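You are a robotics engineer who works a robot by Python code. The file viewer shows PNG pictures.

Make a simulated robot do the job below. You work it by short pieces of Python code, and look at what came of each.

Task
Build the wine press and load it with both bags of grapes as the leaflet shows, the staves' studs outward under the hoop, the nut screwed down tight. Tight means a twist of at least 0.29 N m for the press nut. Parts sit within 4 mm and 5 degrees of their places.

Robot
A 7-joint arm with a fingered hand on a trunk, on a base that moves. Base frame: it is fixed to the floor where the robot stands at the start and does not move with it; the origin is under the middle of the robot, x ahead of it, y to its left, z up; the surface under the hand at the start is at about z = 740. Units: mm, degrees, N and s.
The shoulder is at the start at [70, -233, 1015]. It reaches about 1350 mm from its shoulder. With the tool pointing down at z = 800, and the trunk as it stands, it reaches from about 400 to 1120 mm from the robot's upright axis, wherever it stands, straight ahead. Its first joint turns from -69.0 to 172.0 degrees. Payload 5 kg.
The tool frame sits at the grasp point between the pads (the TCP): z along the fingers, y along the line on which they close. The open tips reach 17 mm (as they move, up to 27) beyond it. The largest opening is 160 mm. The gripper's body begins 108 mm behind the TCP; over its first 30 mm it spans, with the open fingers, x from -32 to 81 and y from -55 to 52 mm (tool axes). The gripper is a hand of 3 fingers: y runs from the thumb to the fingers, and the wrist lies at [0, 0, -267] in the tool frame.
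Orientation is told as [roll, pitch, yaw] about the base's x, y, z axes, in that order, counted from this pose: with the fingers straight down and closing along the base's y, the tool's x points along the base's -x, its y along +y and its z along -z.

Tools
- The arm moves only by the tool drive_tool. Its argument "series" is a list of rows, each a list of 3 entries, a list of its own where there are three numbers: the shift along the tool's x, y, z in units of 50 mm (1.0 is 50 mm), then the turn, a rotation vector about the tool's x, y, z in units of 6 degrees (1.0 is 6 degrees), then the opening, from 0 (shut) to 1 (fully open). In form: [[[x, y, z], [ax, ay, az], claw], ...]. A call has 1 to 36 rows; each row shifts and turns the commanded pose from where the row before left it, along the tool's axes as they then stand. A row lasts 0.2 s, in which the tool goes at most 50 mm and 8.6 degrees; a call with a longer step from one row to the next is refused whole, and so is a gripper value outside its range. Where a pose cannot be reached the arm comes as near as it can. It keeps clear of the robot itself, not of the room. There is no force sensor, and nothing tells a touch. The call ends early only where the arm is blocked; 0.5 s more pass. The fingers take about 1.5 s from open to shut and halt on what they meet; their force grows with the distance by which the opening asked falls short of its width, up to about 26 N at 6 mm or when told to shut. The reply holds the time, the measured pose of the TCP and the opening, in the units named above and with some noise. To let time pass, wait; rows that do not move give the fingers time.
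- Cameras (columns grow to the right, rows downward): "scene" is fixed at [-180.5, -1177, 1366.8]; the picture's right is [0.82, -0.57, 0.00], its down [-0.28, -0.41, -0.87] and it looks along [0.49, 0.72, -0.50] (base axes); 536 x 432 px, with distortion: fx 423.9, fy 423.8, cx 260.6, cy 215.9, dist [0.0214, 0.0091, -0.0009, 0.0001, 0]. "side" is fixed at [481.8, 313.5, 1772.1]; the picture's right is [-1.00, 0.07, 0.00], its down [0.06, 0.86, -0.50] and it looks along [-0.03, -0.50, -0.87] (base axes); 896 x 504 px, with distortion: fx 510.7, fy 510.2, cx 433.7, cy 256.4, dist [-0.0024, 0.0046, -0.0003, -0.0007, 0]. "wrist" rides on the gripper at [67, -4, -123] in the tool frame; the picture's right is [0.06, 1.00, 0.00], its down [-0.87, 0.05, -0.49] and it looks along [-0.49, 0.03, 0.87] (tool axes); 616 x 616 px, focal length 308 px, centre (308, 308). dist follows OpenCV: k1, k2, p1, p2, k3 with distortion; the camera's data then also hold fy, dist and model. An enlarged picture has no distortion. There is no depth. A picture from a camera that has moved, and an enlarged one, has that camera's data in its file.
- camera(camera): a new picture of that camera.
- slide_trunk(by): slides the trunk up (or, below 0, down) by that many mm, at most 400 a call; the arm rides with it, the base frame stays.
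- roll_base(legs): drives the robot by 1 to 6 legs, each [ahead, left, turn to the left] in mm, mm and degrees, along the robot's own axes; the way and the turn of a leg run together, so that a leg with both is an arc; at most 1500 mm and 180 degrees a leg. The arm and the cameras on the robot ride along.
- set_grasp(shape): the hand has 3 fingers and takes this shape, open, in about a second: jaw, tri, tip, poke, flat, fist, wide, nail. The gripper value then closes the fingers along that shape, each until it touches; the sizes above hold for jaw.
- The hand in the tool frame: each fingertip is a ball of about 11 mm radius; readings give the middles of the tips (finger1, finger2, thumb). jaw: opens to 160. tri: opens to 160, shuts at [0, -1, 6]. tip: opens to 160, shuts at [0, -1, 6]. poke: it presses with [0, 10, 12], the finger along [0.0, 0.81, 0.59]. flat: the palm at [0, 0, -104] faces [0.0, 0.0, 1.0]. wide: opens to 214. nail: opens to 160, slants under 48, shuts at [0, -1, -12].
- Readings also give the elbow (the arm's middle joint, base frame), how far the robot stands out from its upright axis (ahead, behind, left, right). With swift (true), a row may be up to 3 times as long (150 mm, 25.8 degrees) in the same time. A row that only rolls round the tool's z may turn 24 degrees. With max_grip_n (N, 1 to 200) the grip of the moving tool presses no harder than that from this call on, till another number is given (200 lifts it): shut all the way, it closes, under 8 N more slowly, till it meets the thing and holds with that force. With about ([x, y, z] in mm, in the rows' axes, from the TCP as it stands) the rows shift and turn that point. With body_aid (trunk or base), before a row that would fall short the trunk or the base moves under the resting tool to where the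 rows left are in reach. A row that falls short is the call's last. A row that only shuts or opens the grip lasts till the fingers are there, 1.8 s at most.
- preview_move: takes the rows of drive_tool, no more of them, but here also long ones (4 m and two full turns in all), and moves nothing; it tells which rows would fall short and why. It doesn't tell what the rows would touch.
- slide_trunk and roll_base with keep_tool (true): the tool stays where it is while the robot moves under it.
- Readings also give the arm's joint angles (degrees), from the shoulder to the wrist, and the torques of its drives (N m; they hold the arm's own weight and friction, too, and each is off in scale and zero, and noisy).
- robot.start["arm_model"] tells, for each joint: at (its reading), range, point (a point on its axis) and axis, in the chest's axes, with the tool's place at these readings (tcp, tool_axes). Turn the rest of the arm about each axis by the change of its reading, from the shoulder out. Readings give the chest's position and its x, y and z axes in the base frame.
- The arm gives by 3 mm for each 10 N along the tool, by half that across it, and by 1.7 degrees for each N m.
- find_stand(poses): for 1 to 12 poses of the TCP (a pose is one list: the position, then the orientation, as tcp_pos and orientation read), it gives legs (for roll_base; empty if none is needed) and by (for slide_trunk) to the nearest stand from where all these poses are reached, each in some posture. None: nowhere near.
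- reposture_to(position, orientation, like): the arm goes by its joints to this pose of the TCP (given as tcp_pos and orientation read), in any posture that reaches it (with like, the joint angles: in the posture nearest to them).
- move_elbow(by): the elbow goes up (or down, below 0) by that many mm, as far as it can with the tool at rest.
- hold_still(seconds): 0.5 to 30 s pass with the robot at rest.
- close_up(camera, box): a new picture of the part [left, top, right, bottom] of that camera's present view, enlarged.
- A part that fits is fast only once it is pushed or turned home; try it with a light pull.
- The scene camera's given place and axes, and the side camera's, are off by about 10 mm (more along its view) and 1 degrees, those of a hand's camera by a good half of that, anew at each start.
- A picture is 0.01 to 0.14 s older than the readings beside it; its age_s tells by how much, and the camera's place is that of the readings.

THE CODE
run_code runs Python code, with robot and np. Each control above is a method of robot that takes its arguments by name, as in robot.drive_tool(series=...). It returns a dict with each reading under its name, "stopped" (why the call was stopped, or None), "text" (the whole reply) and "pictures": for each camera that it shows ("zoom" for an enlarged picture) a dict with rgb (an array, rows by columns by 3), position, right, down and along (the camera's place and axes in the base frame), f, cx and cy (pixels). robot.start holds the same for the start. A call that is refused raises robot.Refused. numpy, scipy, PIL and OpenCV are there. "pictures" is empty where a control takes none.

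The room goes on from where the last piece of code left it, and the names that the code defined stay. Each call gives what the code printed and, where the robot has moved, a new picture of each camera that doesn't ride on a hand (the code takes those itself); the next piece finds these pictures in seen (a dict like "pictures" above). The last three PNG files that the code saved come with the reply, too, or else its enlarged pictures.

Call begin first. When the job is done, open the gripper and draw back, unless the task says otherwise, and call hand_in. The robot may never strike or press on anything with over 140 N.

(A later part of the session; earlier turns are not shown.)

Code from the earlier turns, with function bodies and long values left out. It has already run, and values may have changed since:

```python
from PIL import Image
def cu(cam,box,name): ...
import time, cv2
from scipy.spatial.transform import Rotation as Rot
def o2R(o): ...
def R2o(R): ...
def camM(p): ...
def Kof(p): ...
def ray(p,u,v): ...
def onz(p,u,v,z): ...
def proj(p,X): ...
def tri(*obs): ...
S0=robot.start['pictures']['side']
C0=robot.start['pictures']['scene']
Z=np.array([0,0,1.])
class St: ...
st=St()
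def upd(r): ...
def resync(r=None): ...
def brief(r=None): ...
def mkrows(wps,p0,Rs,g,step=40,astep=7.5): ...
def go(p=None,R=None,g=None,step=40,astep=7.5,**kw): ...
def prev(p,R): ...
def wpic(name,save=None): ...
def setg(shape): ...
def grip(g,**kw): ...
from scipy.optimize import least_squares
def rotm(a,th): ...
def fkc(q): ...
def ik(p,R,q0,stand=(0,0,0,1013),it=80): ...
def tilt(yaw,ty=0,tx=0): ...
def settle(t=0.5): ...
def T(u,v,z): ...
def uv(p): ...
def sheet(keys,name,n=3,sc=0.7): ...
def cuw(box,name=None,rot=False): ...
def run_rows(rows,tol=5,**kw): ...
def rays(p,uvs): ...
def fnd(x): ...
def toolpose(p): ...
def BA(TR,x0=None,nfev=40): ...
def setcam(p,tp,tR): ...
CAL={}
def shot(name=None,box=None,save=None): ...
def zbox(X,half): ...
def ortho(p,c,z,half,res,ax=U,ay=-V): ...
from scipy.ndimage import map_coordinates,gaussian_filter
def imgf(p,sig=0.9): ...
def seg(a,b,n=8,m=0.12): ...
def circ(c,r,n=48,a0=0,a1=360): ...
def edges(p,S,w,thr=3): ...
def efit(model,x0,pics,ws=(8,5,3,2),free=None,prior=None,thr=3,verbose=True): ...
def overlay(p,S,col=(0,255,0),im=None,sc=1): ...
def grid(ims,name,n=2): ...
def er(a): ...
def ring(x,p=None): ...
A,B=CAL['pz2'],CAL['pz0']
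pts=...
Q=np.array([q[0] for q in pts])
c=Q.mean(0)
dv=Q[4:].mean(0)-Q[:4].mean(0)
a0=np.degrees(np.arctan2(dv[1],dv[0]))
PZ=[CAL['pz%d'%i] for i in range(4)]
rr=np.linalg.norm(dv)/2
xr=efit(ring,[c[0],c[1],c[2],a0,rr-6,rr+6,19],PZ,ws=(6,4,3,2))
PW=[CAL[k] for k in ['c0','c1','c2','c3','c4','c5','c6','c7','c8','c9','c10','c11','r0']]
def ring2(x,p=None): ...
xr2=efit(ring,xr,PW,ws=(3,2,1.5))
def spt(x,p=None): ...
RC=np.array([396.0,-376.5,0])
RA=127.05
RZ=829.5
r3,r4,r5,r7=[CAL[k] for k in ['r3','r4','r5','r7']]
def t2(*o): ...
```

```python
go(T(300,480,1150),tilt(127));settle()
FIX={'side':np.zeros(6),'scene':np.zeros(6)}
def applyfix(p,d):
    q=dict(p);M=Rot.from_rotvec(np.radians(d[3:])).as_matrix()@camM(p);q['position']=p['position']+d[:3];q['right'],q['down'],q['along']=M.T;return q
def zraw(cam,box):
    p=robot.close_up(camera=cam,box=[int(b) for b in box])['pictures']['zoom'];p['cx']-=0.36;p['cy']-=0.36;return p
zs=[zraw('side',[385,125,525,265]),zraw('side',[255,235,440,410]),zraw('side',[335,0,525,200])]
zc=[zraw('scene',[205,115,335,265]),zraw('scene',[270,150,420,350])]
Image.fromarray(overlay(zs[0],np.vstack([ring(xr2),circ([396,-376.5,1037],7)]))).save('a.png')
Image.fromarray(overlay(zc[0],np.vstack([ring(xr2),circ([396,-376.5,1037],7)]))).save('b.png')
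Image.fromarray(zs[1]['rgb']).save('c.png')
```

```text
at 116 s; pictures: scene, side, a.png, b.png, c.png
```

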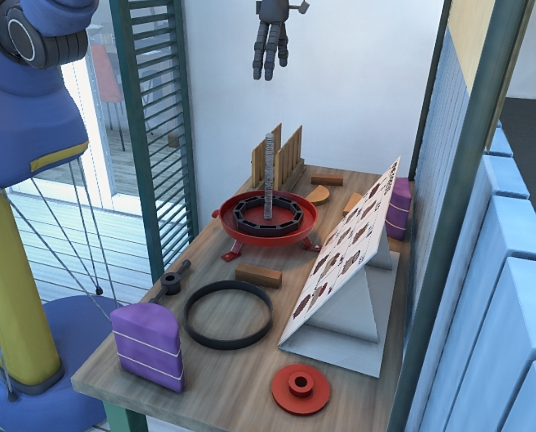

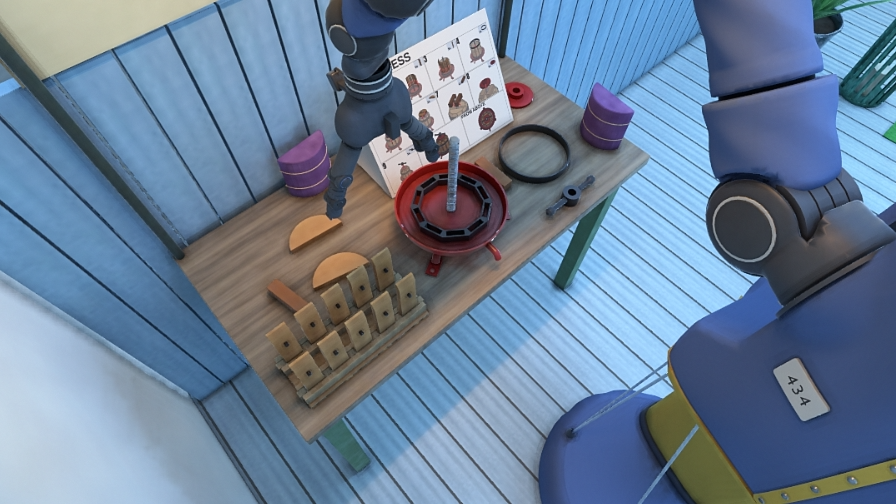

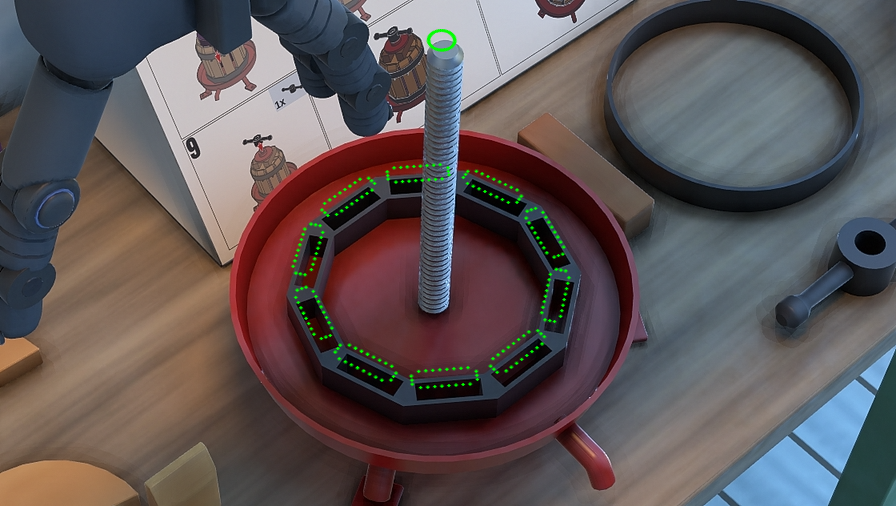

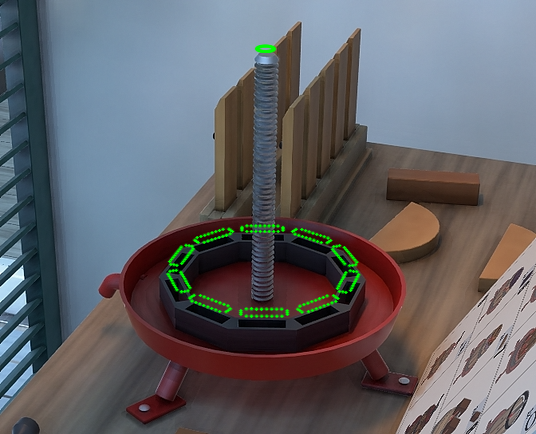

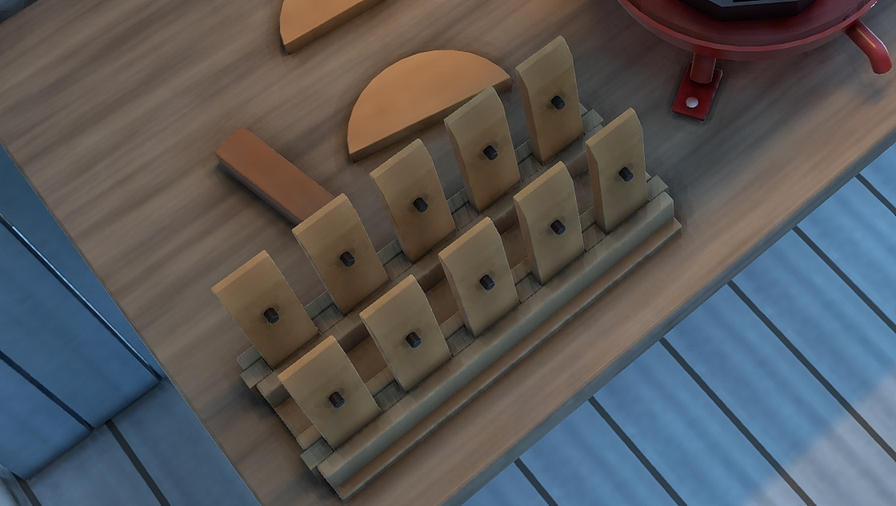

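```python
def prism_edges(prof,hw,cam,n=6,zmin=None,step=8):
    # prof: list of (n,z) CCW ; extruded along t (x axis); cam in the local frame
    P=np.array(prof,float);m=len(P);S=[]
    fn=[np.array([P[(i+1)%m][1]-P[i][1],-(P[(i+1)%m][0]-P[i][0])]) for i in range(m)]
    vis=[fn[i]@(cam[1:]-P[i])>0 for i in range(m)]
    for i in range(m):
        a,b=P[i],P[(i+1)%m]
        for s in (-1,1):
            if vis[i] or s*cam[0]>hw:
                S.append(seg([s*hw,*a],[s*hw,*b],max(2,int(np.linalg.norm(a-b)/step)),0.25 if np.linalg.norm(a-b)<12 else 0.06))
        if vis[i] or vis[i-1]:
            S.append(seg([-hw,*a],[hw,*a],7))
    return np.vstack(S)
def xf(S,R,c): return np.c_[S[:,:3]@R.T+c,S[:,3:6]@R.T]
SD=dict(W=38.,T=10.,L=165.,tt=5.,ch=20.)
def sprof(T,L,tt,ch): return [(-T/2,-L),(T/2,-L),(T/2,-ch),(-T/2+tt,0),(-T/2,0)]
def sframe(a,lr=0,lt=0):
    # a: azimuth of stud direction; columns t,n,z
    n=er(a);t=np.cross(n,Z);return np.c_[t,n,Z]@Rot.from_rotvec(np.radians([lr,lt,0])).as_matrix()
def mk_rack(pics,x0):
    loc={}
    def build(x):
        out=[]
        for j in range(10):
            u,v,lr=x[6+3*j:9+3*j];out.append((sframe(x[5],lr),T(u,v,x[0])))
        return out
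    B0=build(x0)
    def model(x,p):
        S=[]
        for (R,c),(Ra,ca) in zip(build(x),B0):
            cam=Ra.T@(p['position']-ca)
            s=prism_edges(sprof(x[2],120,x[3],x[4]),x[1]/2,cam,step=1e9) if False else None
            s0=prism_edges(sprof(x0[2],120,x0[3],x0[4]),x0[1]/2,cam)
            s0=s0[s0[:,2]>-90].copy();s=s0.copy()
            s[:,0]*=x[1]/x0[1];s[:,1]*=x[2]/x0[2]
            S.append(xf(s,R,c))
        return np.vstack(S)
    return model
x0=[914.5,38,10,5,20,127.2]+[a for v in (424,498) for u in (320.5,379.5,438,497,555.5) for a in (u,v,0)]
RP=[CAL[k] for k in ['r1','r2','r3','r4','r5','r6','r7']]
t0=time.time()
mdl=mk_rack(RP,np.array(x0))
xk=efit(mdl,x0,RP,ws=(3,2),thr=4);print(time.time()-t0)
print(xk[6:].reshape(10,3))
grid([overlay(p,mdl(xk,p)) for p in [RP[1],RP[2],RP[4],RP[6]]],'a.png')
```

```text
fit [      913.03        39.21        11.52 -12136294.51   4616767.89       127.43       318.54       423.73         0.63       378.24       423.92
         0.41       438.1        423.96         0.63       496.8        424.25        -0.21       557.36       423.86         0.19       318.13
       498.29         0.2        378.62       497.47        -0.69       438.01       497.5         -0.4        497.4        498.02         0.17
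       557.72       497.96        -0.03] n 2809 med 0.65
64.49625539779663
[[318.54 423.73   0.63]
 [378.24 423.92   0.41]
 [438.1  423.96   0.63]
 [496.8  424.25  -0.21]
 [557.36 423.86   0.19]
 [318.13 498.29   0.2 ]
 [378.62 497.47  -0.69]
 [438.01 497.5   -0.4 ]
 [497.4  498.02   0.17]
 [557.72 497.96  -0.03]]
at 116 s; pictures: a.png
```

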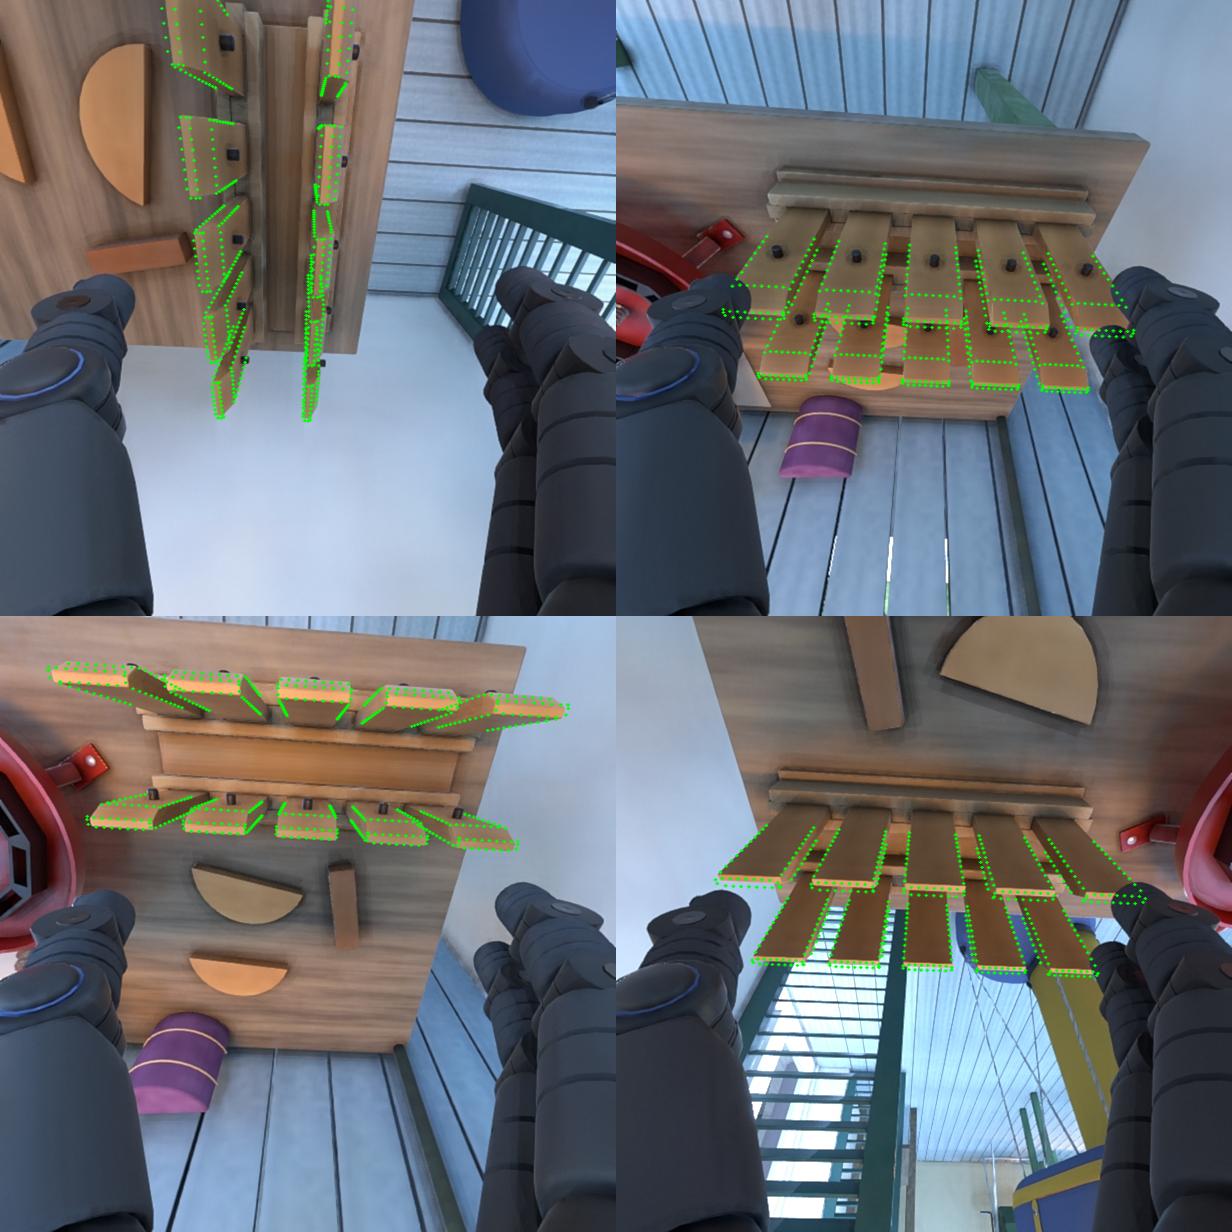

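```python
SU=[318.3,378.2,438.0,497.7,557.6];SV=[423.9,497.9];SZ=913.
def cal_fixed(obs,edgepics,d0=np.zeros(6)):
    pr=np.array([8,8,8,.8,.8,.8])
    def r1(d): return np.r_[np.concatenate([proj(applyfix(p,d),X)[0]-np.array(u) for p,X,u in obs])/1.5,d/pr]
    d=least_squares(r1,d0).x
    for w in (4,2):
        E=[edges(applyfix(p,d),S,w) for p,S in edgepics]
        def r2(d): return np.r_[r1(d),np.concatenate([((proj(applyfix(p,d),S[:,:3])-e[0])*e[1]).sum(1)[e[2]] for (p,S),e in zip(edgepics,E)])/2]
        d=least_squares(r2,d,loss='soft_l1').x
    print(d,r1(d)[:-6]*1.5);return d
rg=ring(xr2);c3=np.array([396,-376.5,RZ])
obs=[(zs[0],[396,-376.5,1036],(446,50)),(zs[0],c3+80*er(RA-36),(447,389)),(zs[0],c3+80*er(RA+72),(551,246)),(zs[0],c3+80*er(RA-108),(317,324)),
(zs[1],T(SU[4]+19.5,SV[1]+5.5,SZ),(212,288)),(zs[1],T(SU[4]+19.5,SV[0]+5.5,SZ),(278,375)),(zs[1],T(SU[0]-19.5,SV[1]+5.5,SZ),(561,36)),(zs[1],T(SU[0]-19.5,SV[0]+5.5,SZ),(633,107))]
FIX['side']=cal_fixed(obs,[(zs[0],rg)])
obs=[(zc[0],[396,-376.5,1036],(267,57)),(zc[0],c3+80*er(RA+108),(266,323)),(zc[0],c3+80*er(RA-72),(263,237)),(zc[0],c3+80*er(RA+144),(321,313)),
(zc[0],T(SU[4]+19.5,SV[1]+5.5,SZ),(361,28)),(zc[0],T(SU[4]+19.5,SV[0]+5.5,SZ),(301,22))]
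FIX['scene']=cal_fixed(obs,[(zc[0],rg)])
def fz(cam,X,half,save=None,asp=None):
    p0=applyfix(S0 if cam=='side' else C0,FIX[cam]);c=proj(p0,X)[0];H,Wd=p0['rgb'].shape[:2]
    hx=half*Wd/H
    l=np.clip(c[0]-hx,0,Wd-2*hx);t=np.clip(c[1]-half,0,H-2*half)
    p=applyfix(zraw(cam,[l,t,l+2*hx,t+2*half]),FIX[cam])
    if save: Image.fromarray(p['rgb']).save(save)
    return p
a=overlay(applyfix(zs[0],FIX['side']),np.vstack([rg,circ([396,-376.5,1036],7)]));b=overlay(applyfix(zc[0],FIX['scene']),np.vstack([rg,circ([396,-376.5,1036],7)]))
def hcat(ims,name):
    H=max(i.shape[0] for i in ims);Image.fromarray(np.hstack([np.pad(i,((0,H-i.shape[0]),(0,0),(0,0))) for i in ims])).save(name)
hcat([a,b],'a.png')
YP=217.2
go(T(SU[0],SV[1],1050),tilt(180));go(T(SU[0],SV[1],1000),tilt(YP),g=0.2);settle();brief()
p=shot('s0a');p2=shot('s0z',zbox(T(SU[0],SV[1],870),60));p3=shot('s1z',zbox(T(SU[1],SV[1],900),60))
hcat([p['rgb'],p2['rgb'],p3['rgb']],'b.png')
```

```text
[ 9.46 -5.55  3.95 -0.06  0.11 -0.47] [ 0.19  4.86  1.78  0.17 -3.45 -3.1   0.21  0.63 -1.25  0.82 -0.77  0.35 -1.59 -1.51 -3.59 -1.39]
[13.24  8.32  0.21 -0.23 -0.48  0.61] [-0.35  0.47 -4.04 -0.01 -0.71  0.07 -4.24  1.72 -1.04 -0.58  0.15 -1.09]
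t 120.5 pos [ 554.6 -204.5 1000.3] ori [  -0.5    0.3 -143.1] open 30.5 q [  -5.8  128.4  -11.   124.4  -53.    21.7 -157. ] stopped None
at 121 s; pictures: scene, side, a.png, b.png
```

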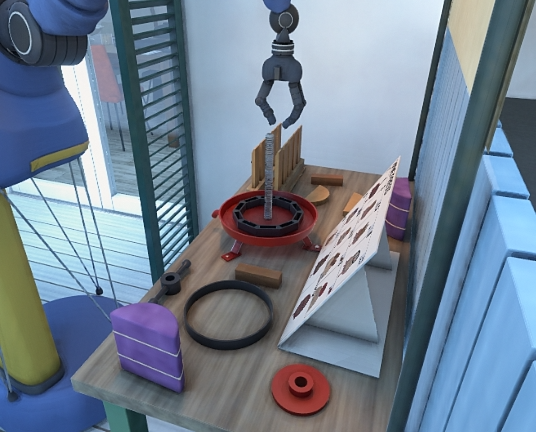

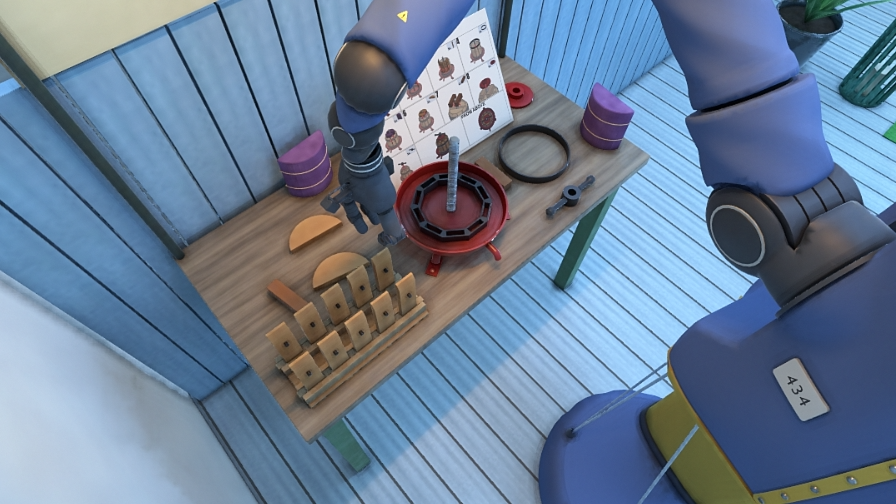

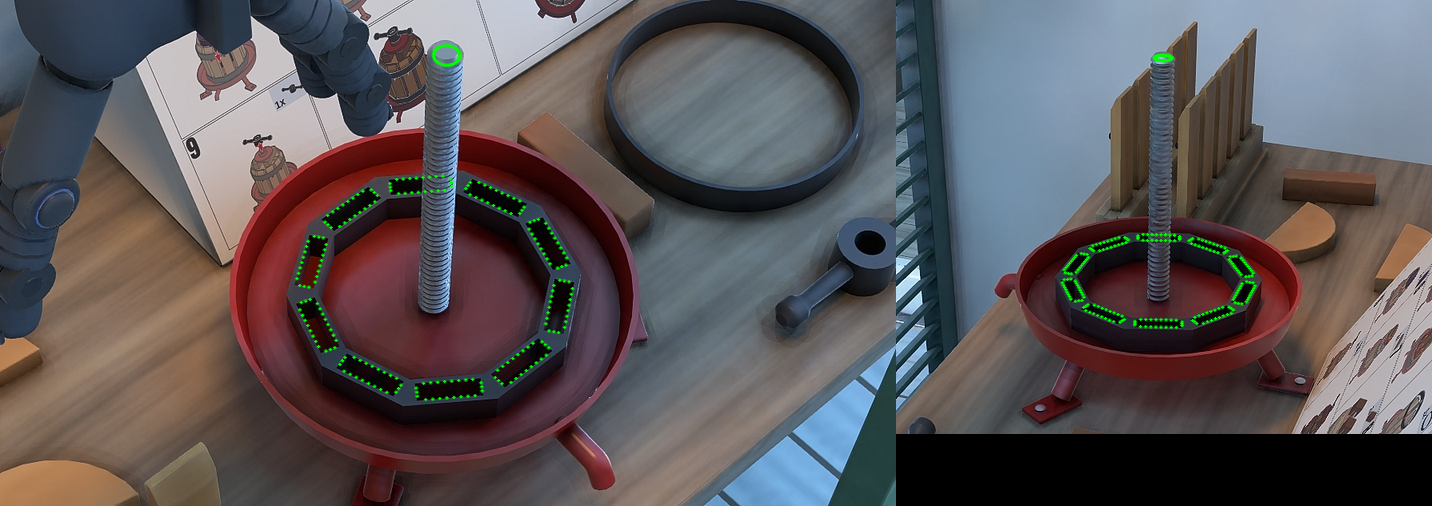

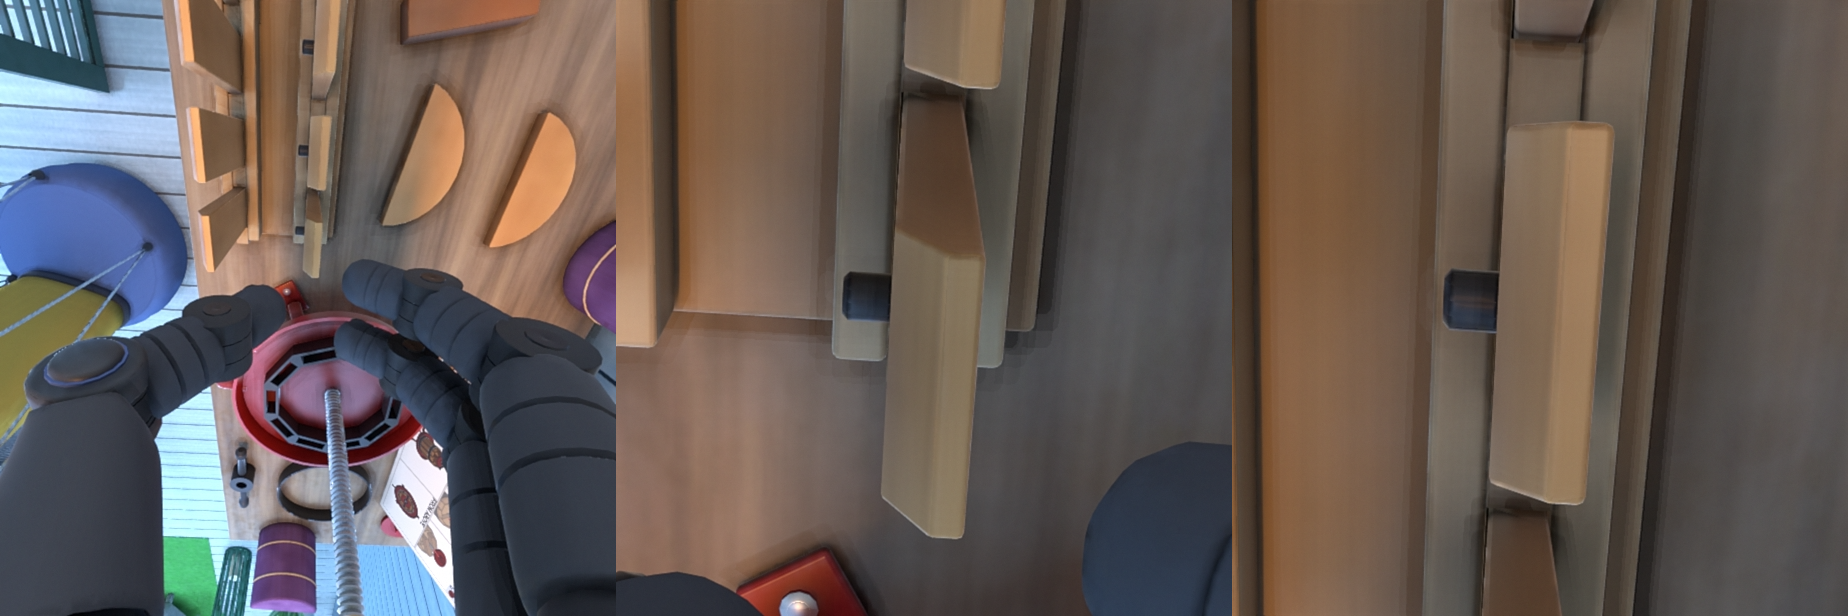

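```python
p=CAL['s1z']
for u,v,z in [(276,125,896),(258,484,896),(382,123,913),(352,504,913),(345,121,913),(320,502,913),(212,300,858),(266,300,858),(280,20,776),(352,20,776)]: print(uv(onz(p,u,v,z)))
p=CAL['s0z']
for u,v,z in [(281,228,896),(266,495,896),(368,256,913),(347,538,913),(328,255,913),(312,538,913),(287,97,776),(347,98,776)]: print(uv(onz(p,u,v,z)))
def fastprism(prof,hw,R,c,cam,step=8): return xf(prism_edges(prof,hw,R.T@(cam-c),step=step),R,c)
ims=[]
for k in ['s0z','s1z']:
    p=CAL[k];S=np.vstack([fastprism(sprof(11,137,4.5,17),19.5,sframe(127.2),T(SU[i],SV[1],913),p['position']) for i in (0,1)])
    ims.append(overlay(p,S))
hcat(ims,'a.png')
```

```text
[397.53 492.39 896.  ]
[357.6  492.39 896.  ]
[397.45 503.97 913.  ]
[358.15 503.92 913.  ]
[397.41 499.93 913.  ]
[358.16 500.03 913.  ]
[377.41 484.29 858.  ]
[377.84 492.13 858.  ]
[419.75 491.91 776.  ]
[420.44 504.71 776.  ]
[337.07 492.42 896.  ]
[297.98 492.18 896.  ]
[337.96 503.69 913.  ]
[299.03 503.78 913.  ]
[337.8 498.6 913. ]
[298.75 498.92 913.  ]
[336.67 492.06 776.  ]
[337.15 504.25 776.  ]
at 121 s; pictures: a.png
```

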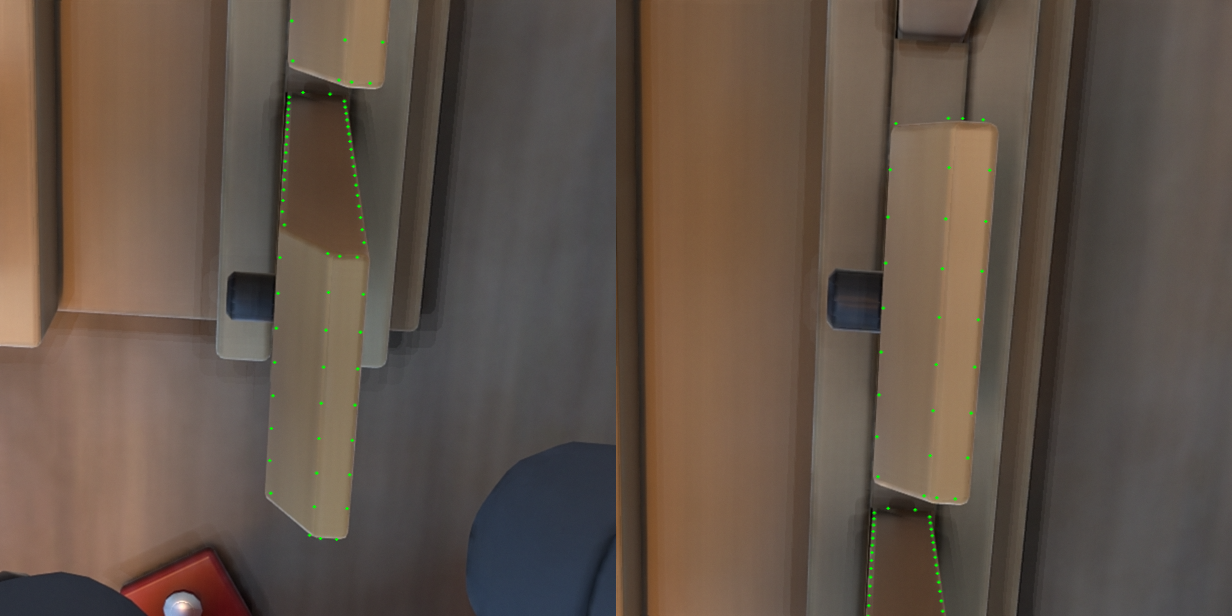

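```python
SV=[424.0,498.1]
go(T(SU[0],SV[1],935));go(T(SU[0],SV[1],889.5),step=15);settle();brief()
a=shot()
r=grip(0,max_grip_n=18);r=grip(0);settle();brief();print(st.last['fingertips'])
b=shot('g0')
c=fz('scene',T(SU[0],SV[1],900),55)
hcat([a['rgb'],b['rgb'],c['rgb']],'a.png')
```

```text
t 123.2 pos [ 554.  -204.2  890.2] ori [  -0.3    0.3 -142.4] open 32.7 q [ -17.   123.1   -9.8  124.   -48.7   11.  -157. ] stopped None
t 125.5 pos [ 554.  -204.2  890.2] ori [  -0.3    0.3 -142.4] open 9.5 q [ -17.   123.2   -9.8  124.   -48.7   11.  -156.9] stopped None
[[15.3, 16.7, 5.8], [-15.5, 15.9, 5.1], [0.0, -13.8, 4.1]]
at 126 s; pictures: scene, side, a.png
```

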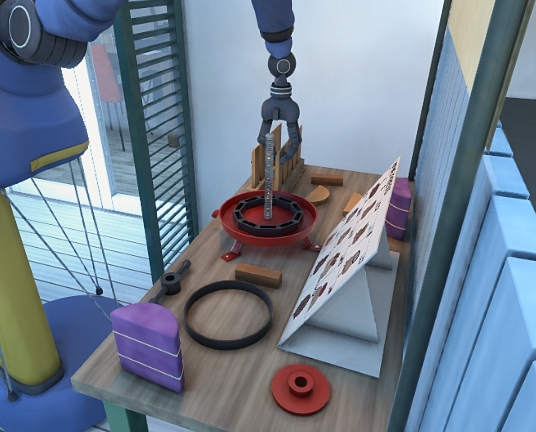

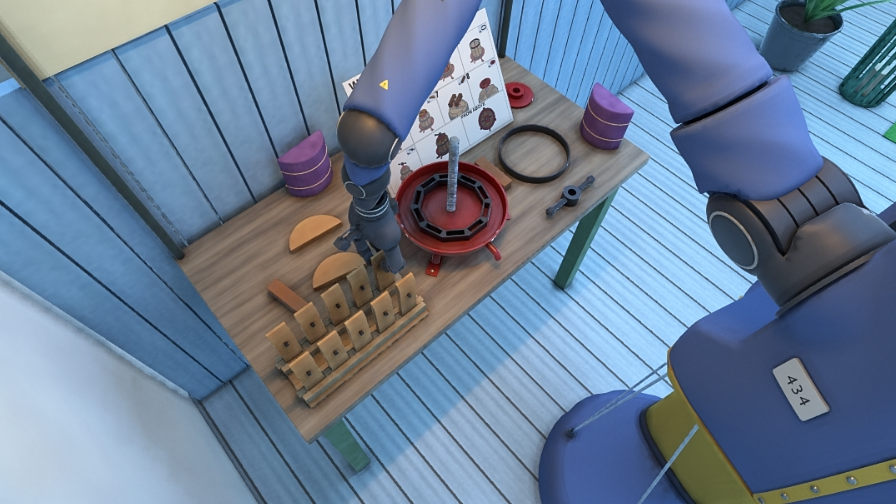

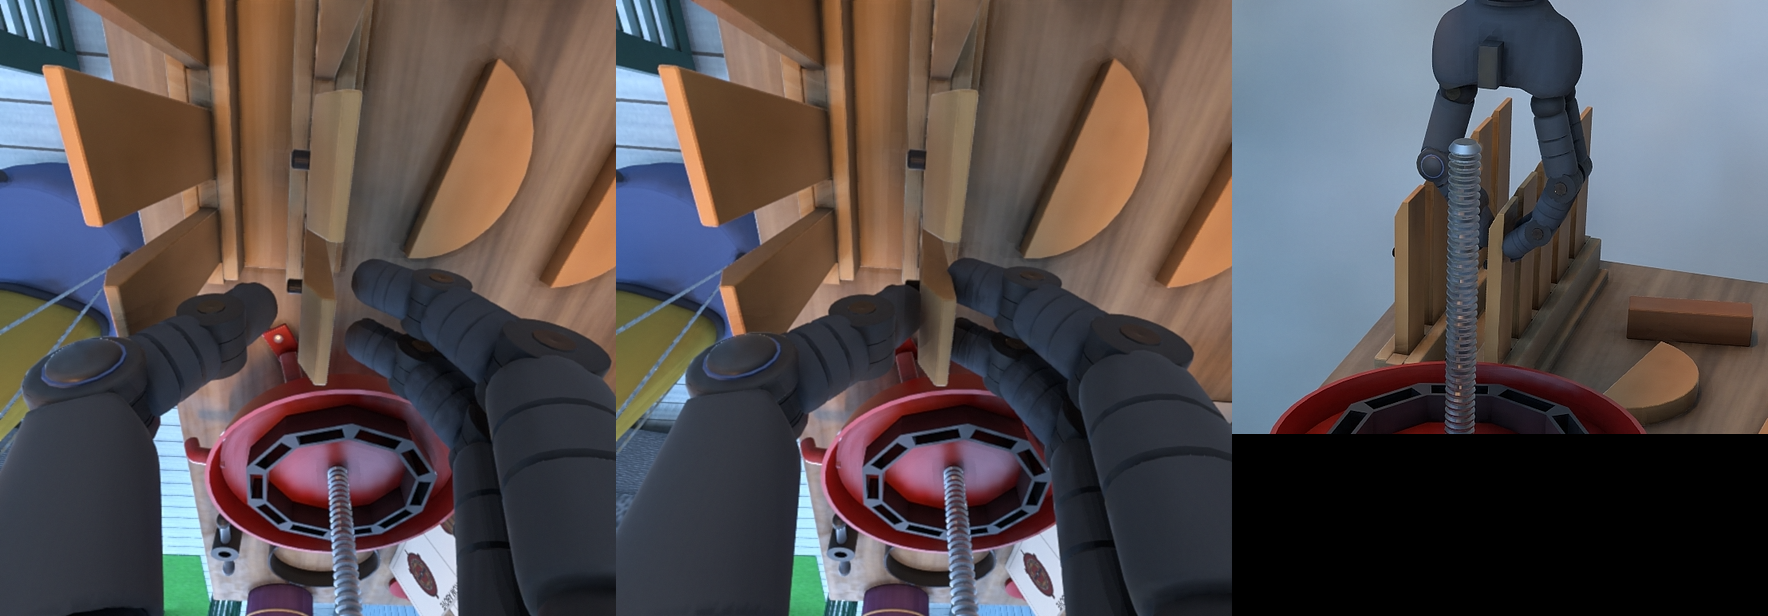

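```python
go(st.p+[0,0,36],step=8);go(st.p+[0,0,150],step=30);settle();brief();print(st.last['fingertips'])
a=shot('h0');b=shot('h0z',[255,175,375,295])
c=fz('scene',st.p-[0,0,50],55);d_=fz('side',st.p-[0,0,60],45)
hcat([a['rgb'],b['rgb']],'a.png');hcat([c['rgb'],d_['rgb']],'b.png')
```

```text
t 128.9 pos [ 552.5 -204.5 1076.1] ori [  -0.2    0.1 -142.4] open 9.4 q [  -0.6  132.8  -10.1  123.3  -55.6   29.2 -158.6] stopped None
[[15.3, 16.7, 5.8], [-15.5, 15.9, 5.1], [0.0, -13.8, 4.1]]
at 129 s; pictures: scene, side, a.png, b.png
```

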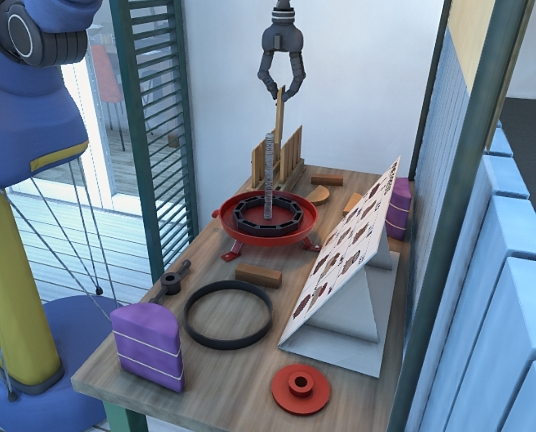

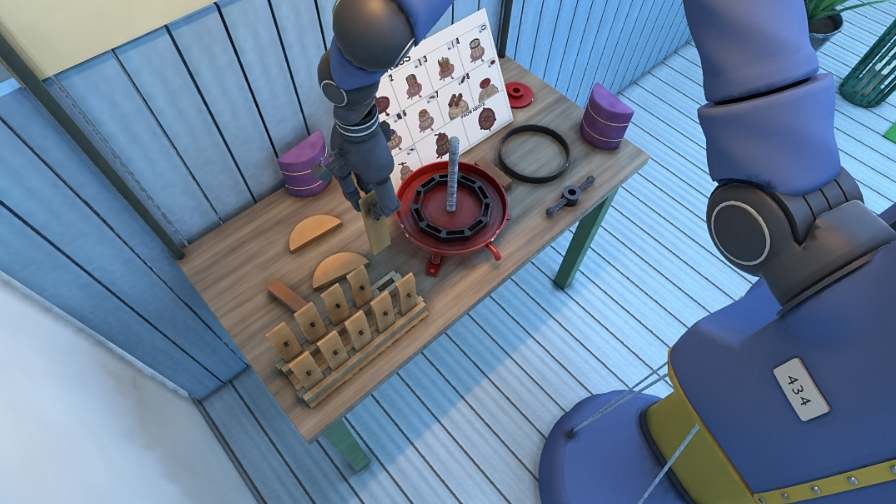

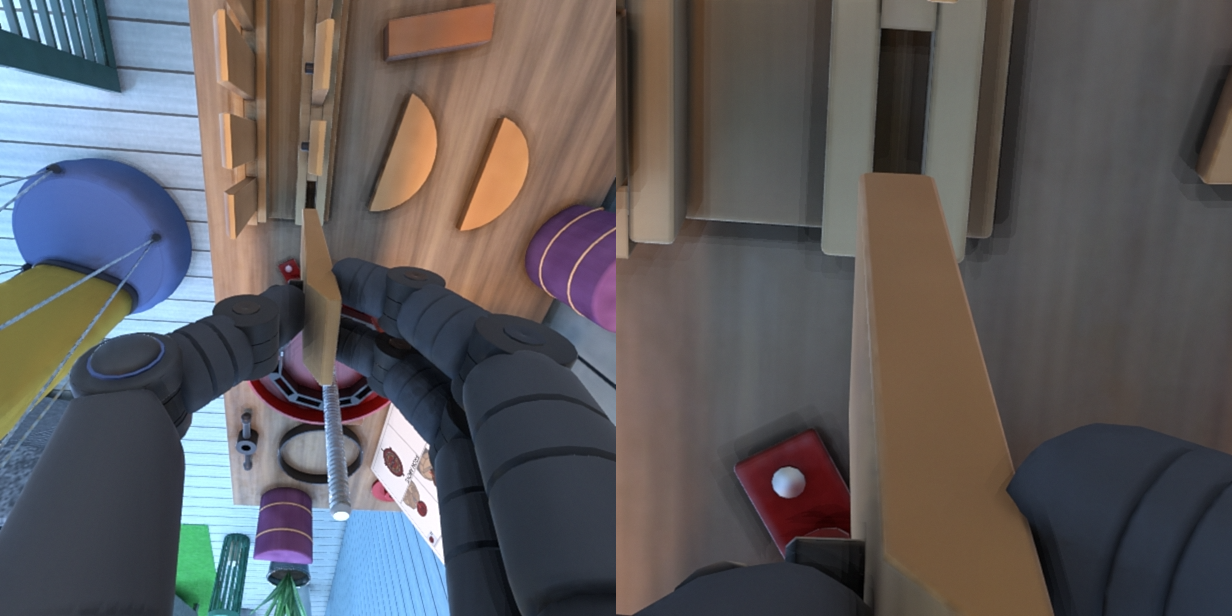

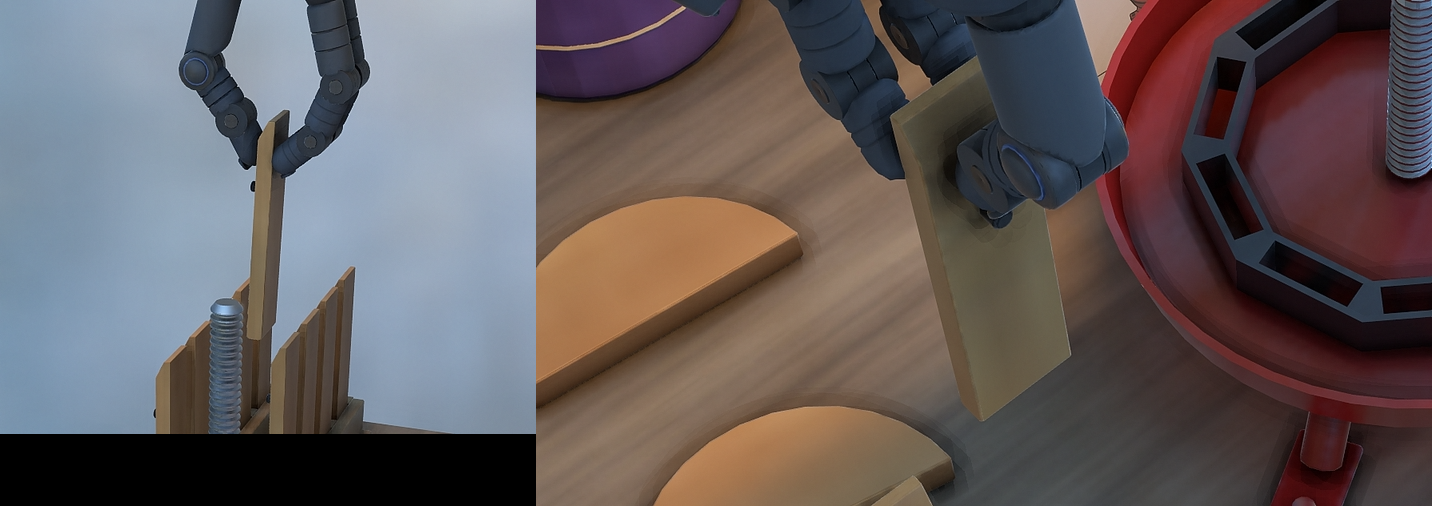

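```python
hs,hd=c,d_
# stave frame in the tool frame: n = -y (stud to thumb), z = -z ; t = n x z
STOOL=np.c_[np.cross([0,-1,0],[0,0,-1]),[0,-1,0],[0,0,-1]].astype(float);print(STOOL)
def spose(x,tp,tR):
    R=tR@Rot.from_rotvec(np.radians(x[3:6])).as_matrix()@STOOL
    return R,tp+tR@x[:3]
def smodel_factory(x0,tp,tR,dims0):
    cache={}
    def model(x,p):
        W,Tt,L=x[6:9]
        if id(p) not in cache:
            R,c=spose(x0,tp,tR);cache[id(p)]=prism_edges(sprof(dims0[1],dims0[2],4.5,17),dims0[0]/2,R.T@(p['position']-c),step=5)
        s=cache[id(p)].copy();s[:,0]*=W/dims0[0];s[:,1]*=Tt/dims0[1];s[:,2]=np.where(s[:,2]<-17,-17+(s[:,2]+17)*(L-17)/(dims0[2]-17),s[:,2])
        R,c=spose(x,tp,tR);return xf(s,R,c)
    return model
h0,h0z=CAL['h0'],CAL['h0z']
x0=np.array([0,1.0,-23,1.0,0,0,39.7,11.7,165])
m=smodel_factory(x0,h0z['tp'],h0z['tR'],x0[6:])
hcat([overlay(h0,m(x0,h0)),overlay(h0z,m(x0,h0z))],'a.png');hcat([overlay(hs,m(x0,hs)),overlay(hd,m(x0,hd))],'b.png')
X,e=tri((hs,249,338),(hd,1070-536,355));print(h0z['tR'].T@(X-h0z['tp']),e)
X,e=tri((h0z,248,174),(hd,983-536,420));print(h0z['tR'].T@(X-h0z['tp']),e)
```

```text
[[ 1.  0.  0.]
 [ 0. -1.  0.]
 [ 0.  0. -1.]]
[-21.25  -4.84 136.62] [0.4, 0.4]
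[ 17.64  -6.59 134.68] [0.0, 0.0]
at 129 s; pictures: a.png, b.png
```

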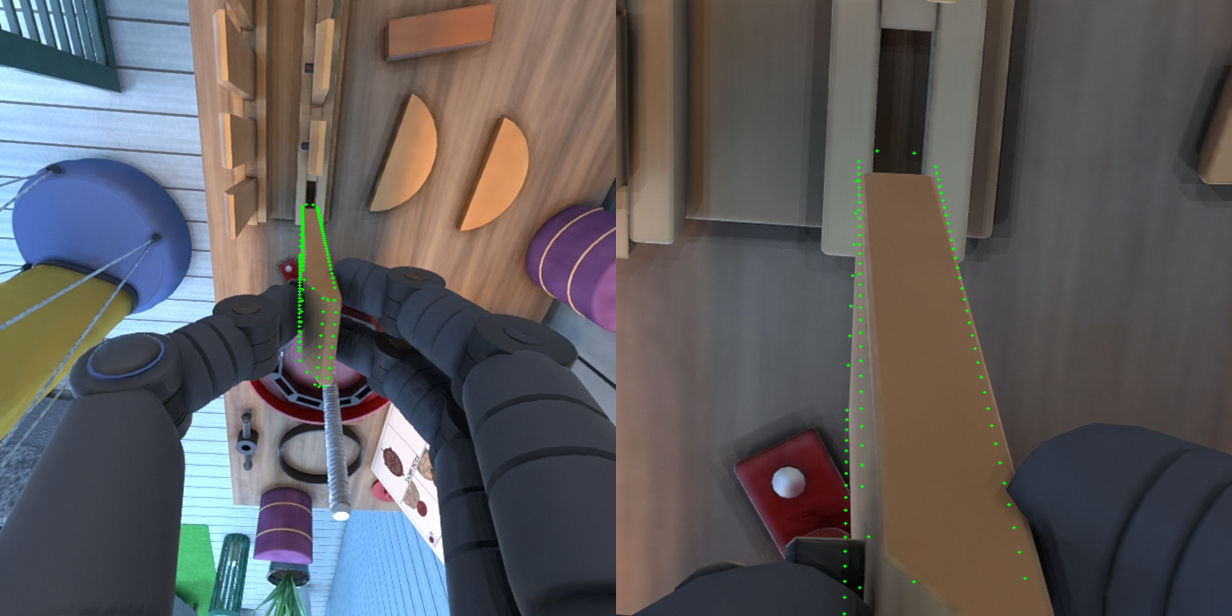

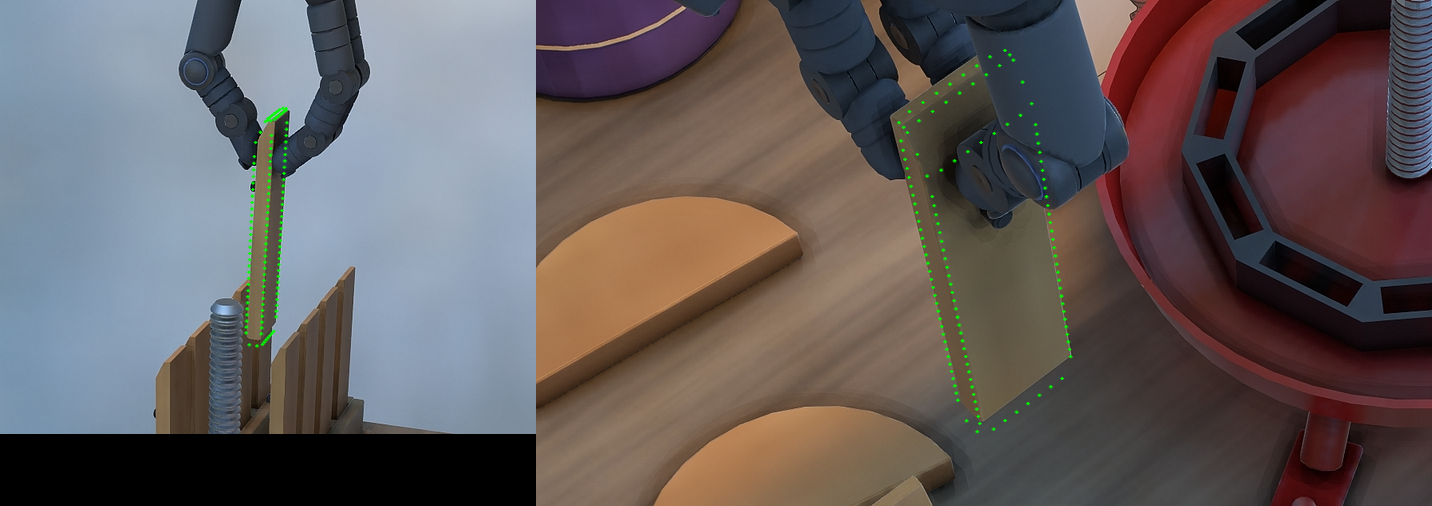

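```python
def share(p,q):
    return setcam(p,q['tp'],q['tR'])
def fit_stave(x0,free=(0,1,2,3,4,5),ws=(14,8,4,3,2),verbose=True,pr=(2,1.5,1.0,1.5,1.0,1.0,0.5,0.5,1)):
    a=shot(box=[210,185,420,395]);b=share(shot(box=[255,175,365,285]),a)
    x=np.array(x0,float)
    for rep in range(2):
        m=smodel_factory(x.copy(),a['tp'],a['tR'],x[6:].copy())
        xi=np.array(x0,float)
        x=efit(m,x,[a,b],ws=ws if rep==0 else (3,2),free=list(free),prior=pr,verbose=verbose and rep==1,thr=2)
    return x,a,b,m
x0=np.array([-1.5,1.5,-24,1.0,0,0,39.7,11.7,160])
xs,a,b,m=fit_stave(x0)
xs2,a,b,m2=fit_stave(xs,free=(0,1,2,3,4,5,6,7),ws=(3,2))
hcat([overlay(a,m(xs,a)),overlay(b,m(xs,b))],'a.png')
m=smodel_factory(xs,a['tp'],a['tR'],xs[6:]);hcat([overlay(hs,m(xs,hs)),overlay(hd,m(xs,hd))],'b.png')
for p in (hs,hd):
    efit(m,xs,[p],ws=(5,3,2),free=[0,1,2,3,4,5,6,7,8],prior=[1,1,1,.5,.5,.5,1,1,3])
```

```text
fit [ -1.08   2.95 -21.89   1.61  -0.51  -0.24  39.7   11.7  160.  ] n 187 med 0.26
fit [ -0.61   2.87 -22.5    1.59  -0.6   -0.22  39.52  11.62 160.  ] n 193 med 0.25
fit [ -0.92   3.26 -22.46   1.59  -0.46  -0.15  39.93  11.27 158.87] n 127 med 0.24
fit [  0.38   3.95 -21.96   1.37  -0.83  -0.2   39.35  11.86 158.75] n 120 med 0.24
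at 129 s; pictures: a.png, b.png
```

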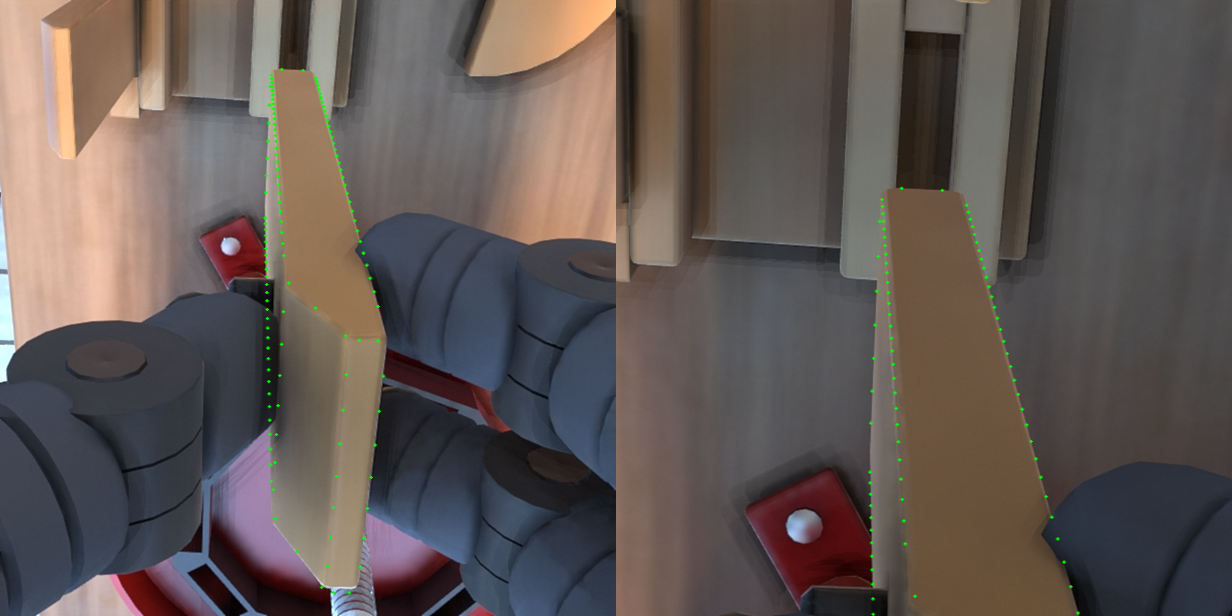

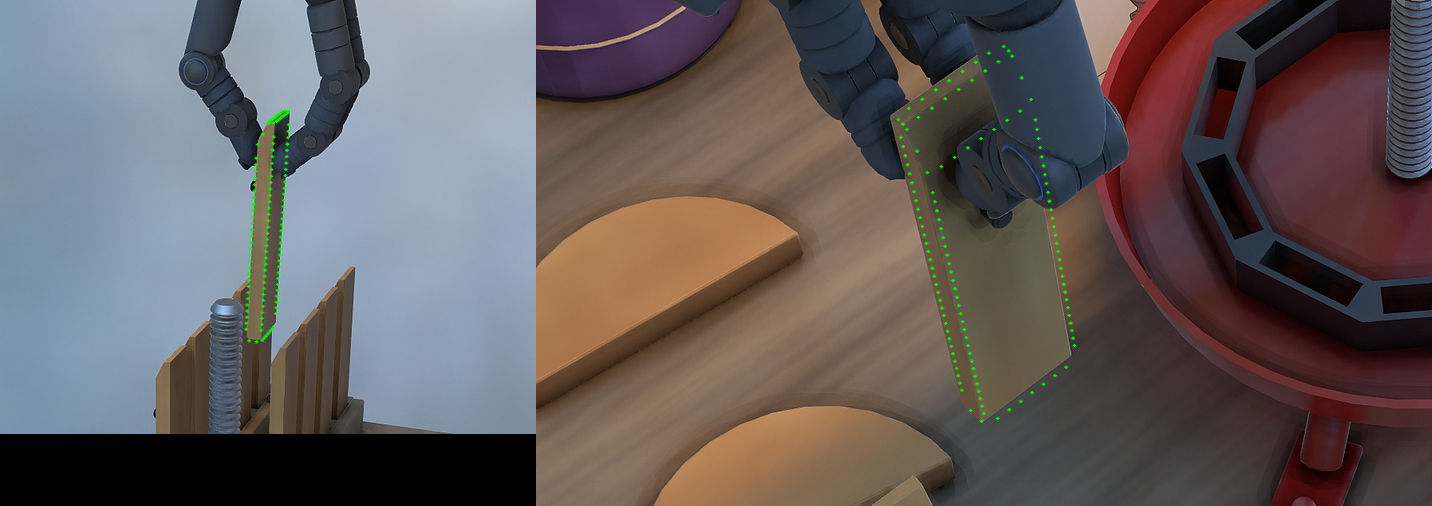

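```python
SDIM=[39.6,11.6,159.6]
XR=np.array([396.0,-376.5,RZ,RA,73.75,86.25,20.25])
placed=[]
def slot_pose(k,h,xs):
    # tool pose putting the stave foot h above the ring top in slot k
    a=RA+36*k;Rs=sframe(a);top=RC+80*er(a)+Z*(RZ+h+SDIM[2])
    Rrel=Rot.from_rotvec(np.radians(xs[3:6])).as_matrix()@STOOL
    R=Rs@Rrel.T;return top-R@xs[:3],R
def yaw_of(k):
    y=217.05+36*(k%10)
    return y-360 if y>220 else y
def turn_to(p,y0,y1,**kw):
    # move to p while the yaw runs from y0 to y1 (no wrap)
    n=int(max(1,np.ceil(abs(y1-y0)/90)));p0=st.p.copy()
    wps=[(p0+(np.array(p)-p0)*(i+1)/n,tilt(y0+(y1-y0)*(i+1)/n)) for i in range(n)]
    rows,_,_=mkrows(wps,st.p,st.R,st.g,40,8.4);return run_rows(rows,**kw)
xs=np.r_[xs2[:6],SDIM]
k=7
pt,Rt=slot_pose(k,40,xs);print(pt,R2o(Rt))
go([st.p[0],st.p[1],1185]);turn_to([pt[0],pt[1],1185],YP,yaw_of(k));brief()
go([pt[0],pt[1],1130],Rt);go(pt,Rt,step=20);settle();brief()
a=shot();c=fz('scene',pt-[0,0,40],70);d_=fz('side',pt-[0,0,60],60)
hcat([a['rgb'],c['rgb']],'a.png');Image.fromarray(d_['rgb']).save('b.png')
```

```text
[ 474.02 -350.46 1006.53] [  1.58   0.6  108.84]
t 133.2 pos [ 473.3 -351.9 1183.1] ori [ -0.1  -0.4 108.9] open 10.0 q [ 24.1 133.3 -24.3 118.6 -74.6  36.6 -73.7] stopped None
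t 137.1 pos [ 473.7 -350.9 1005.7] ori [  1.6   0.5 109. ] open 9.9 q [ 19.9 124.7 -35.  124.3 -64.   20.3 -66.7] stopped None
at 137 s; pictures: scene, side, a.png, b.png
```

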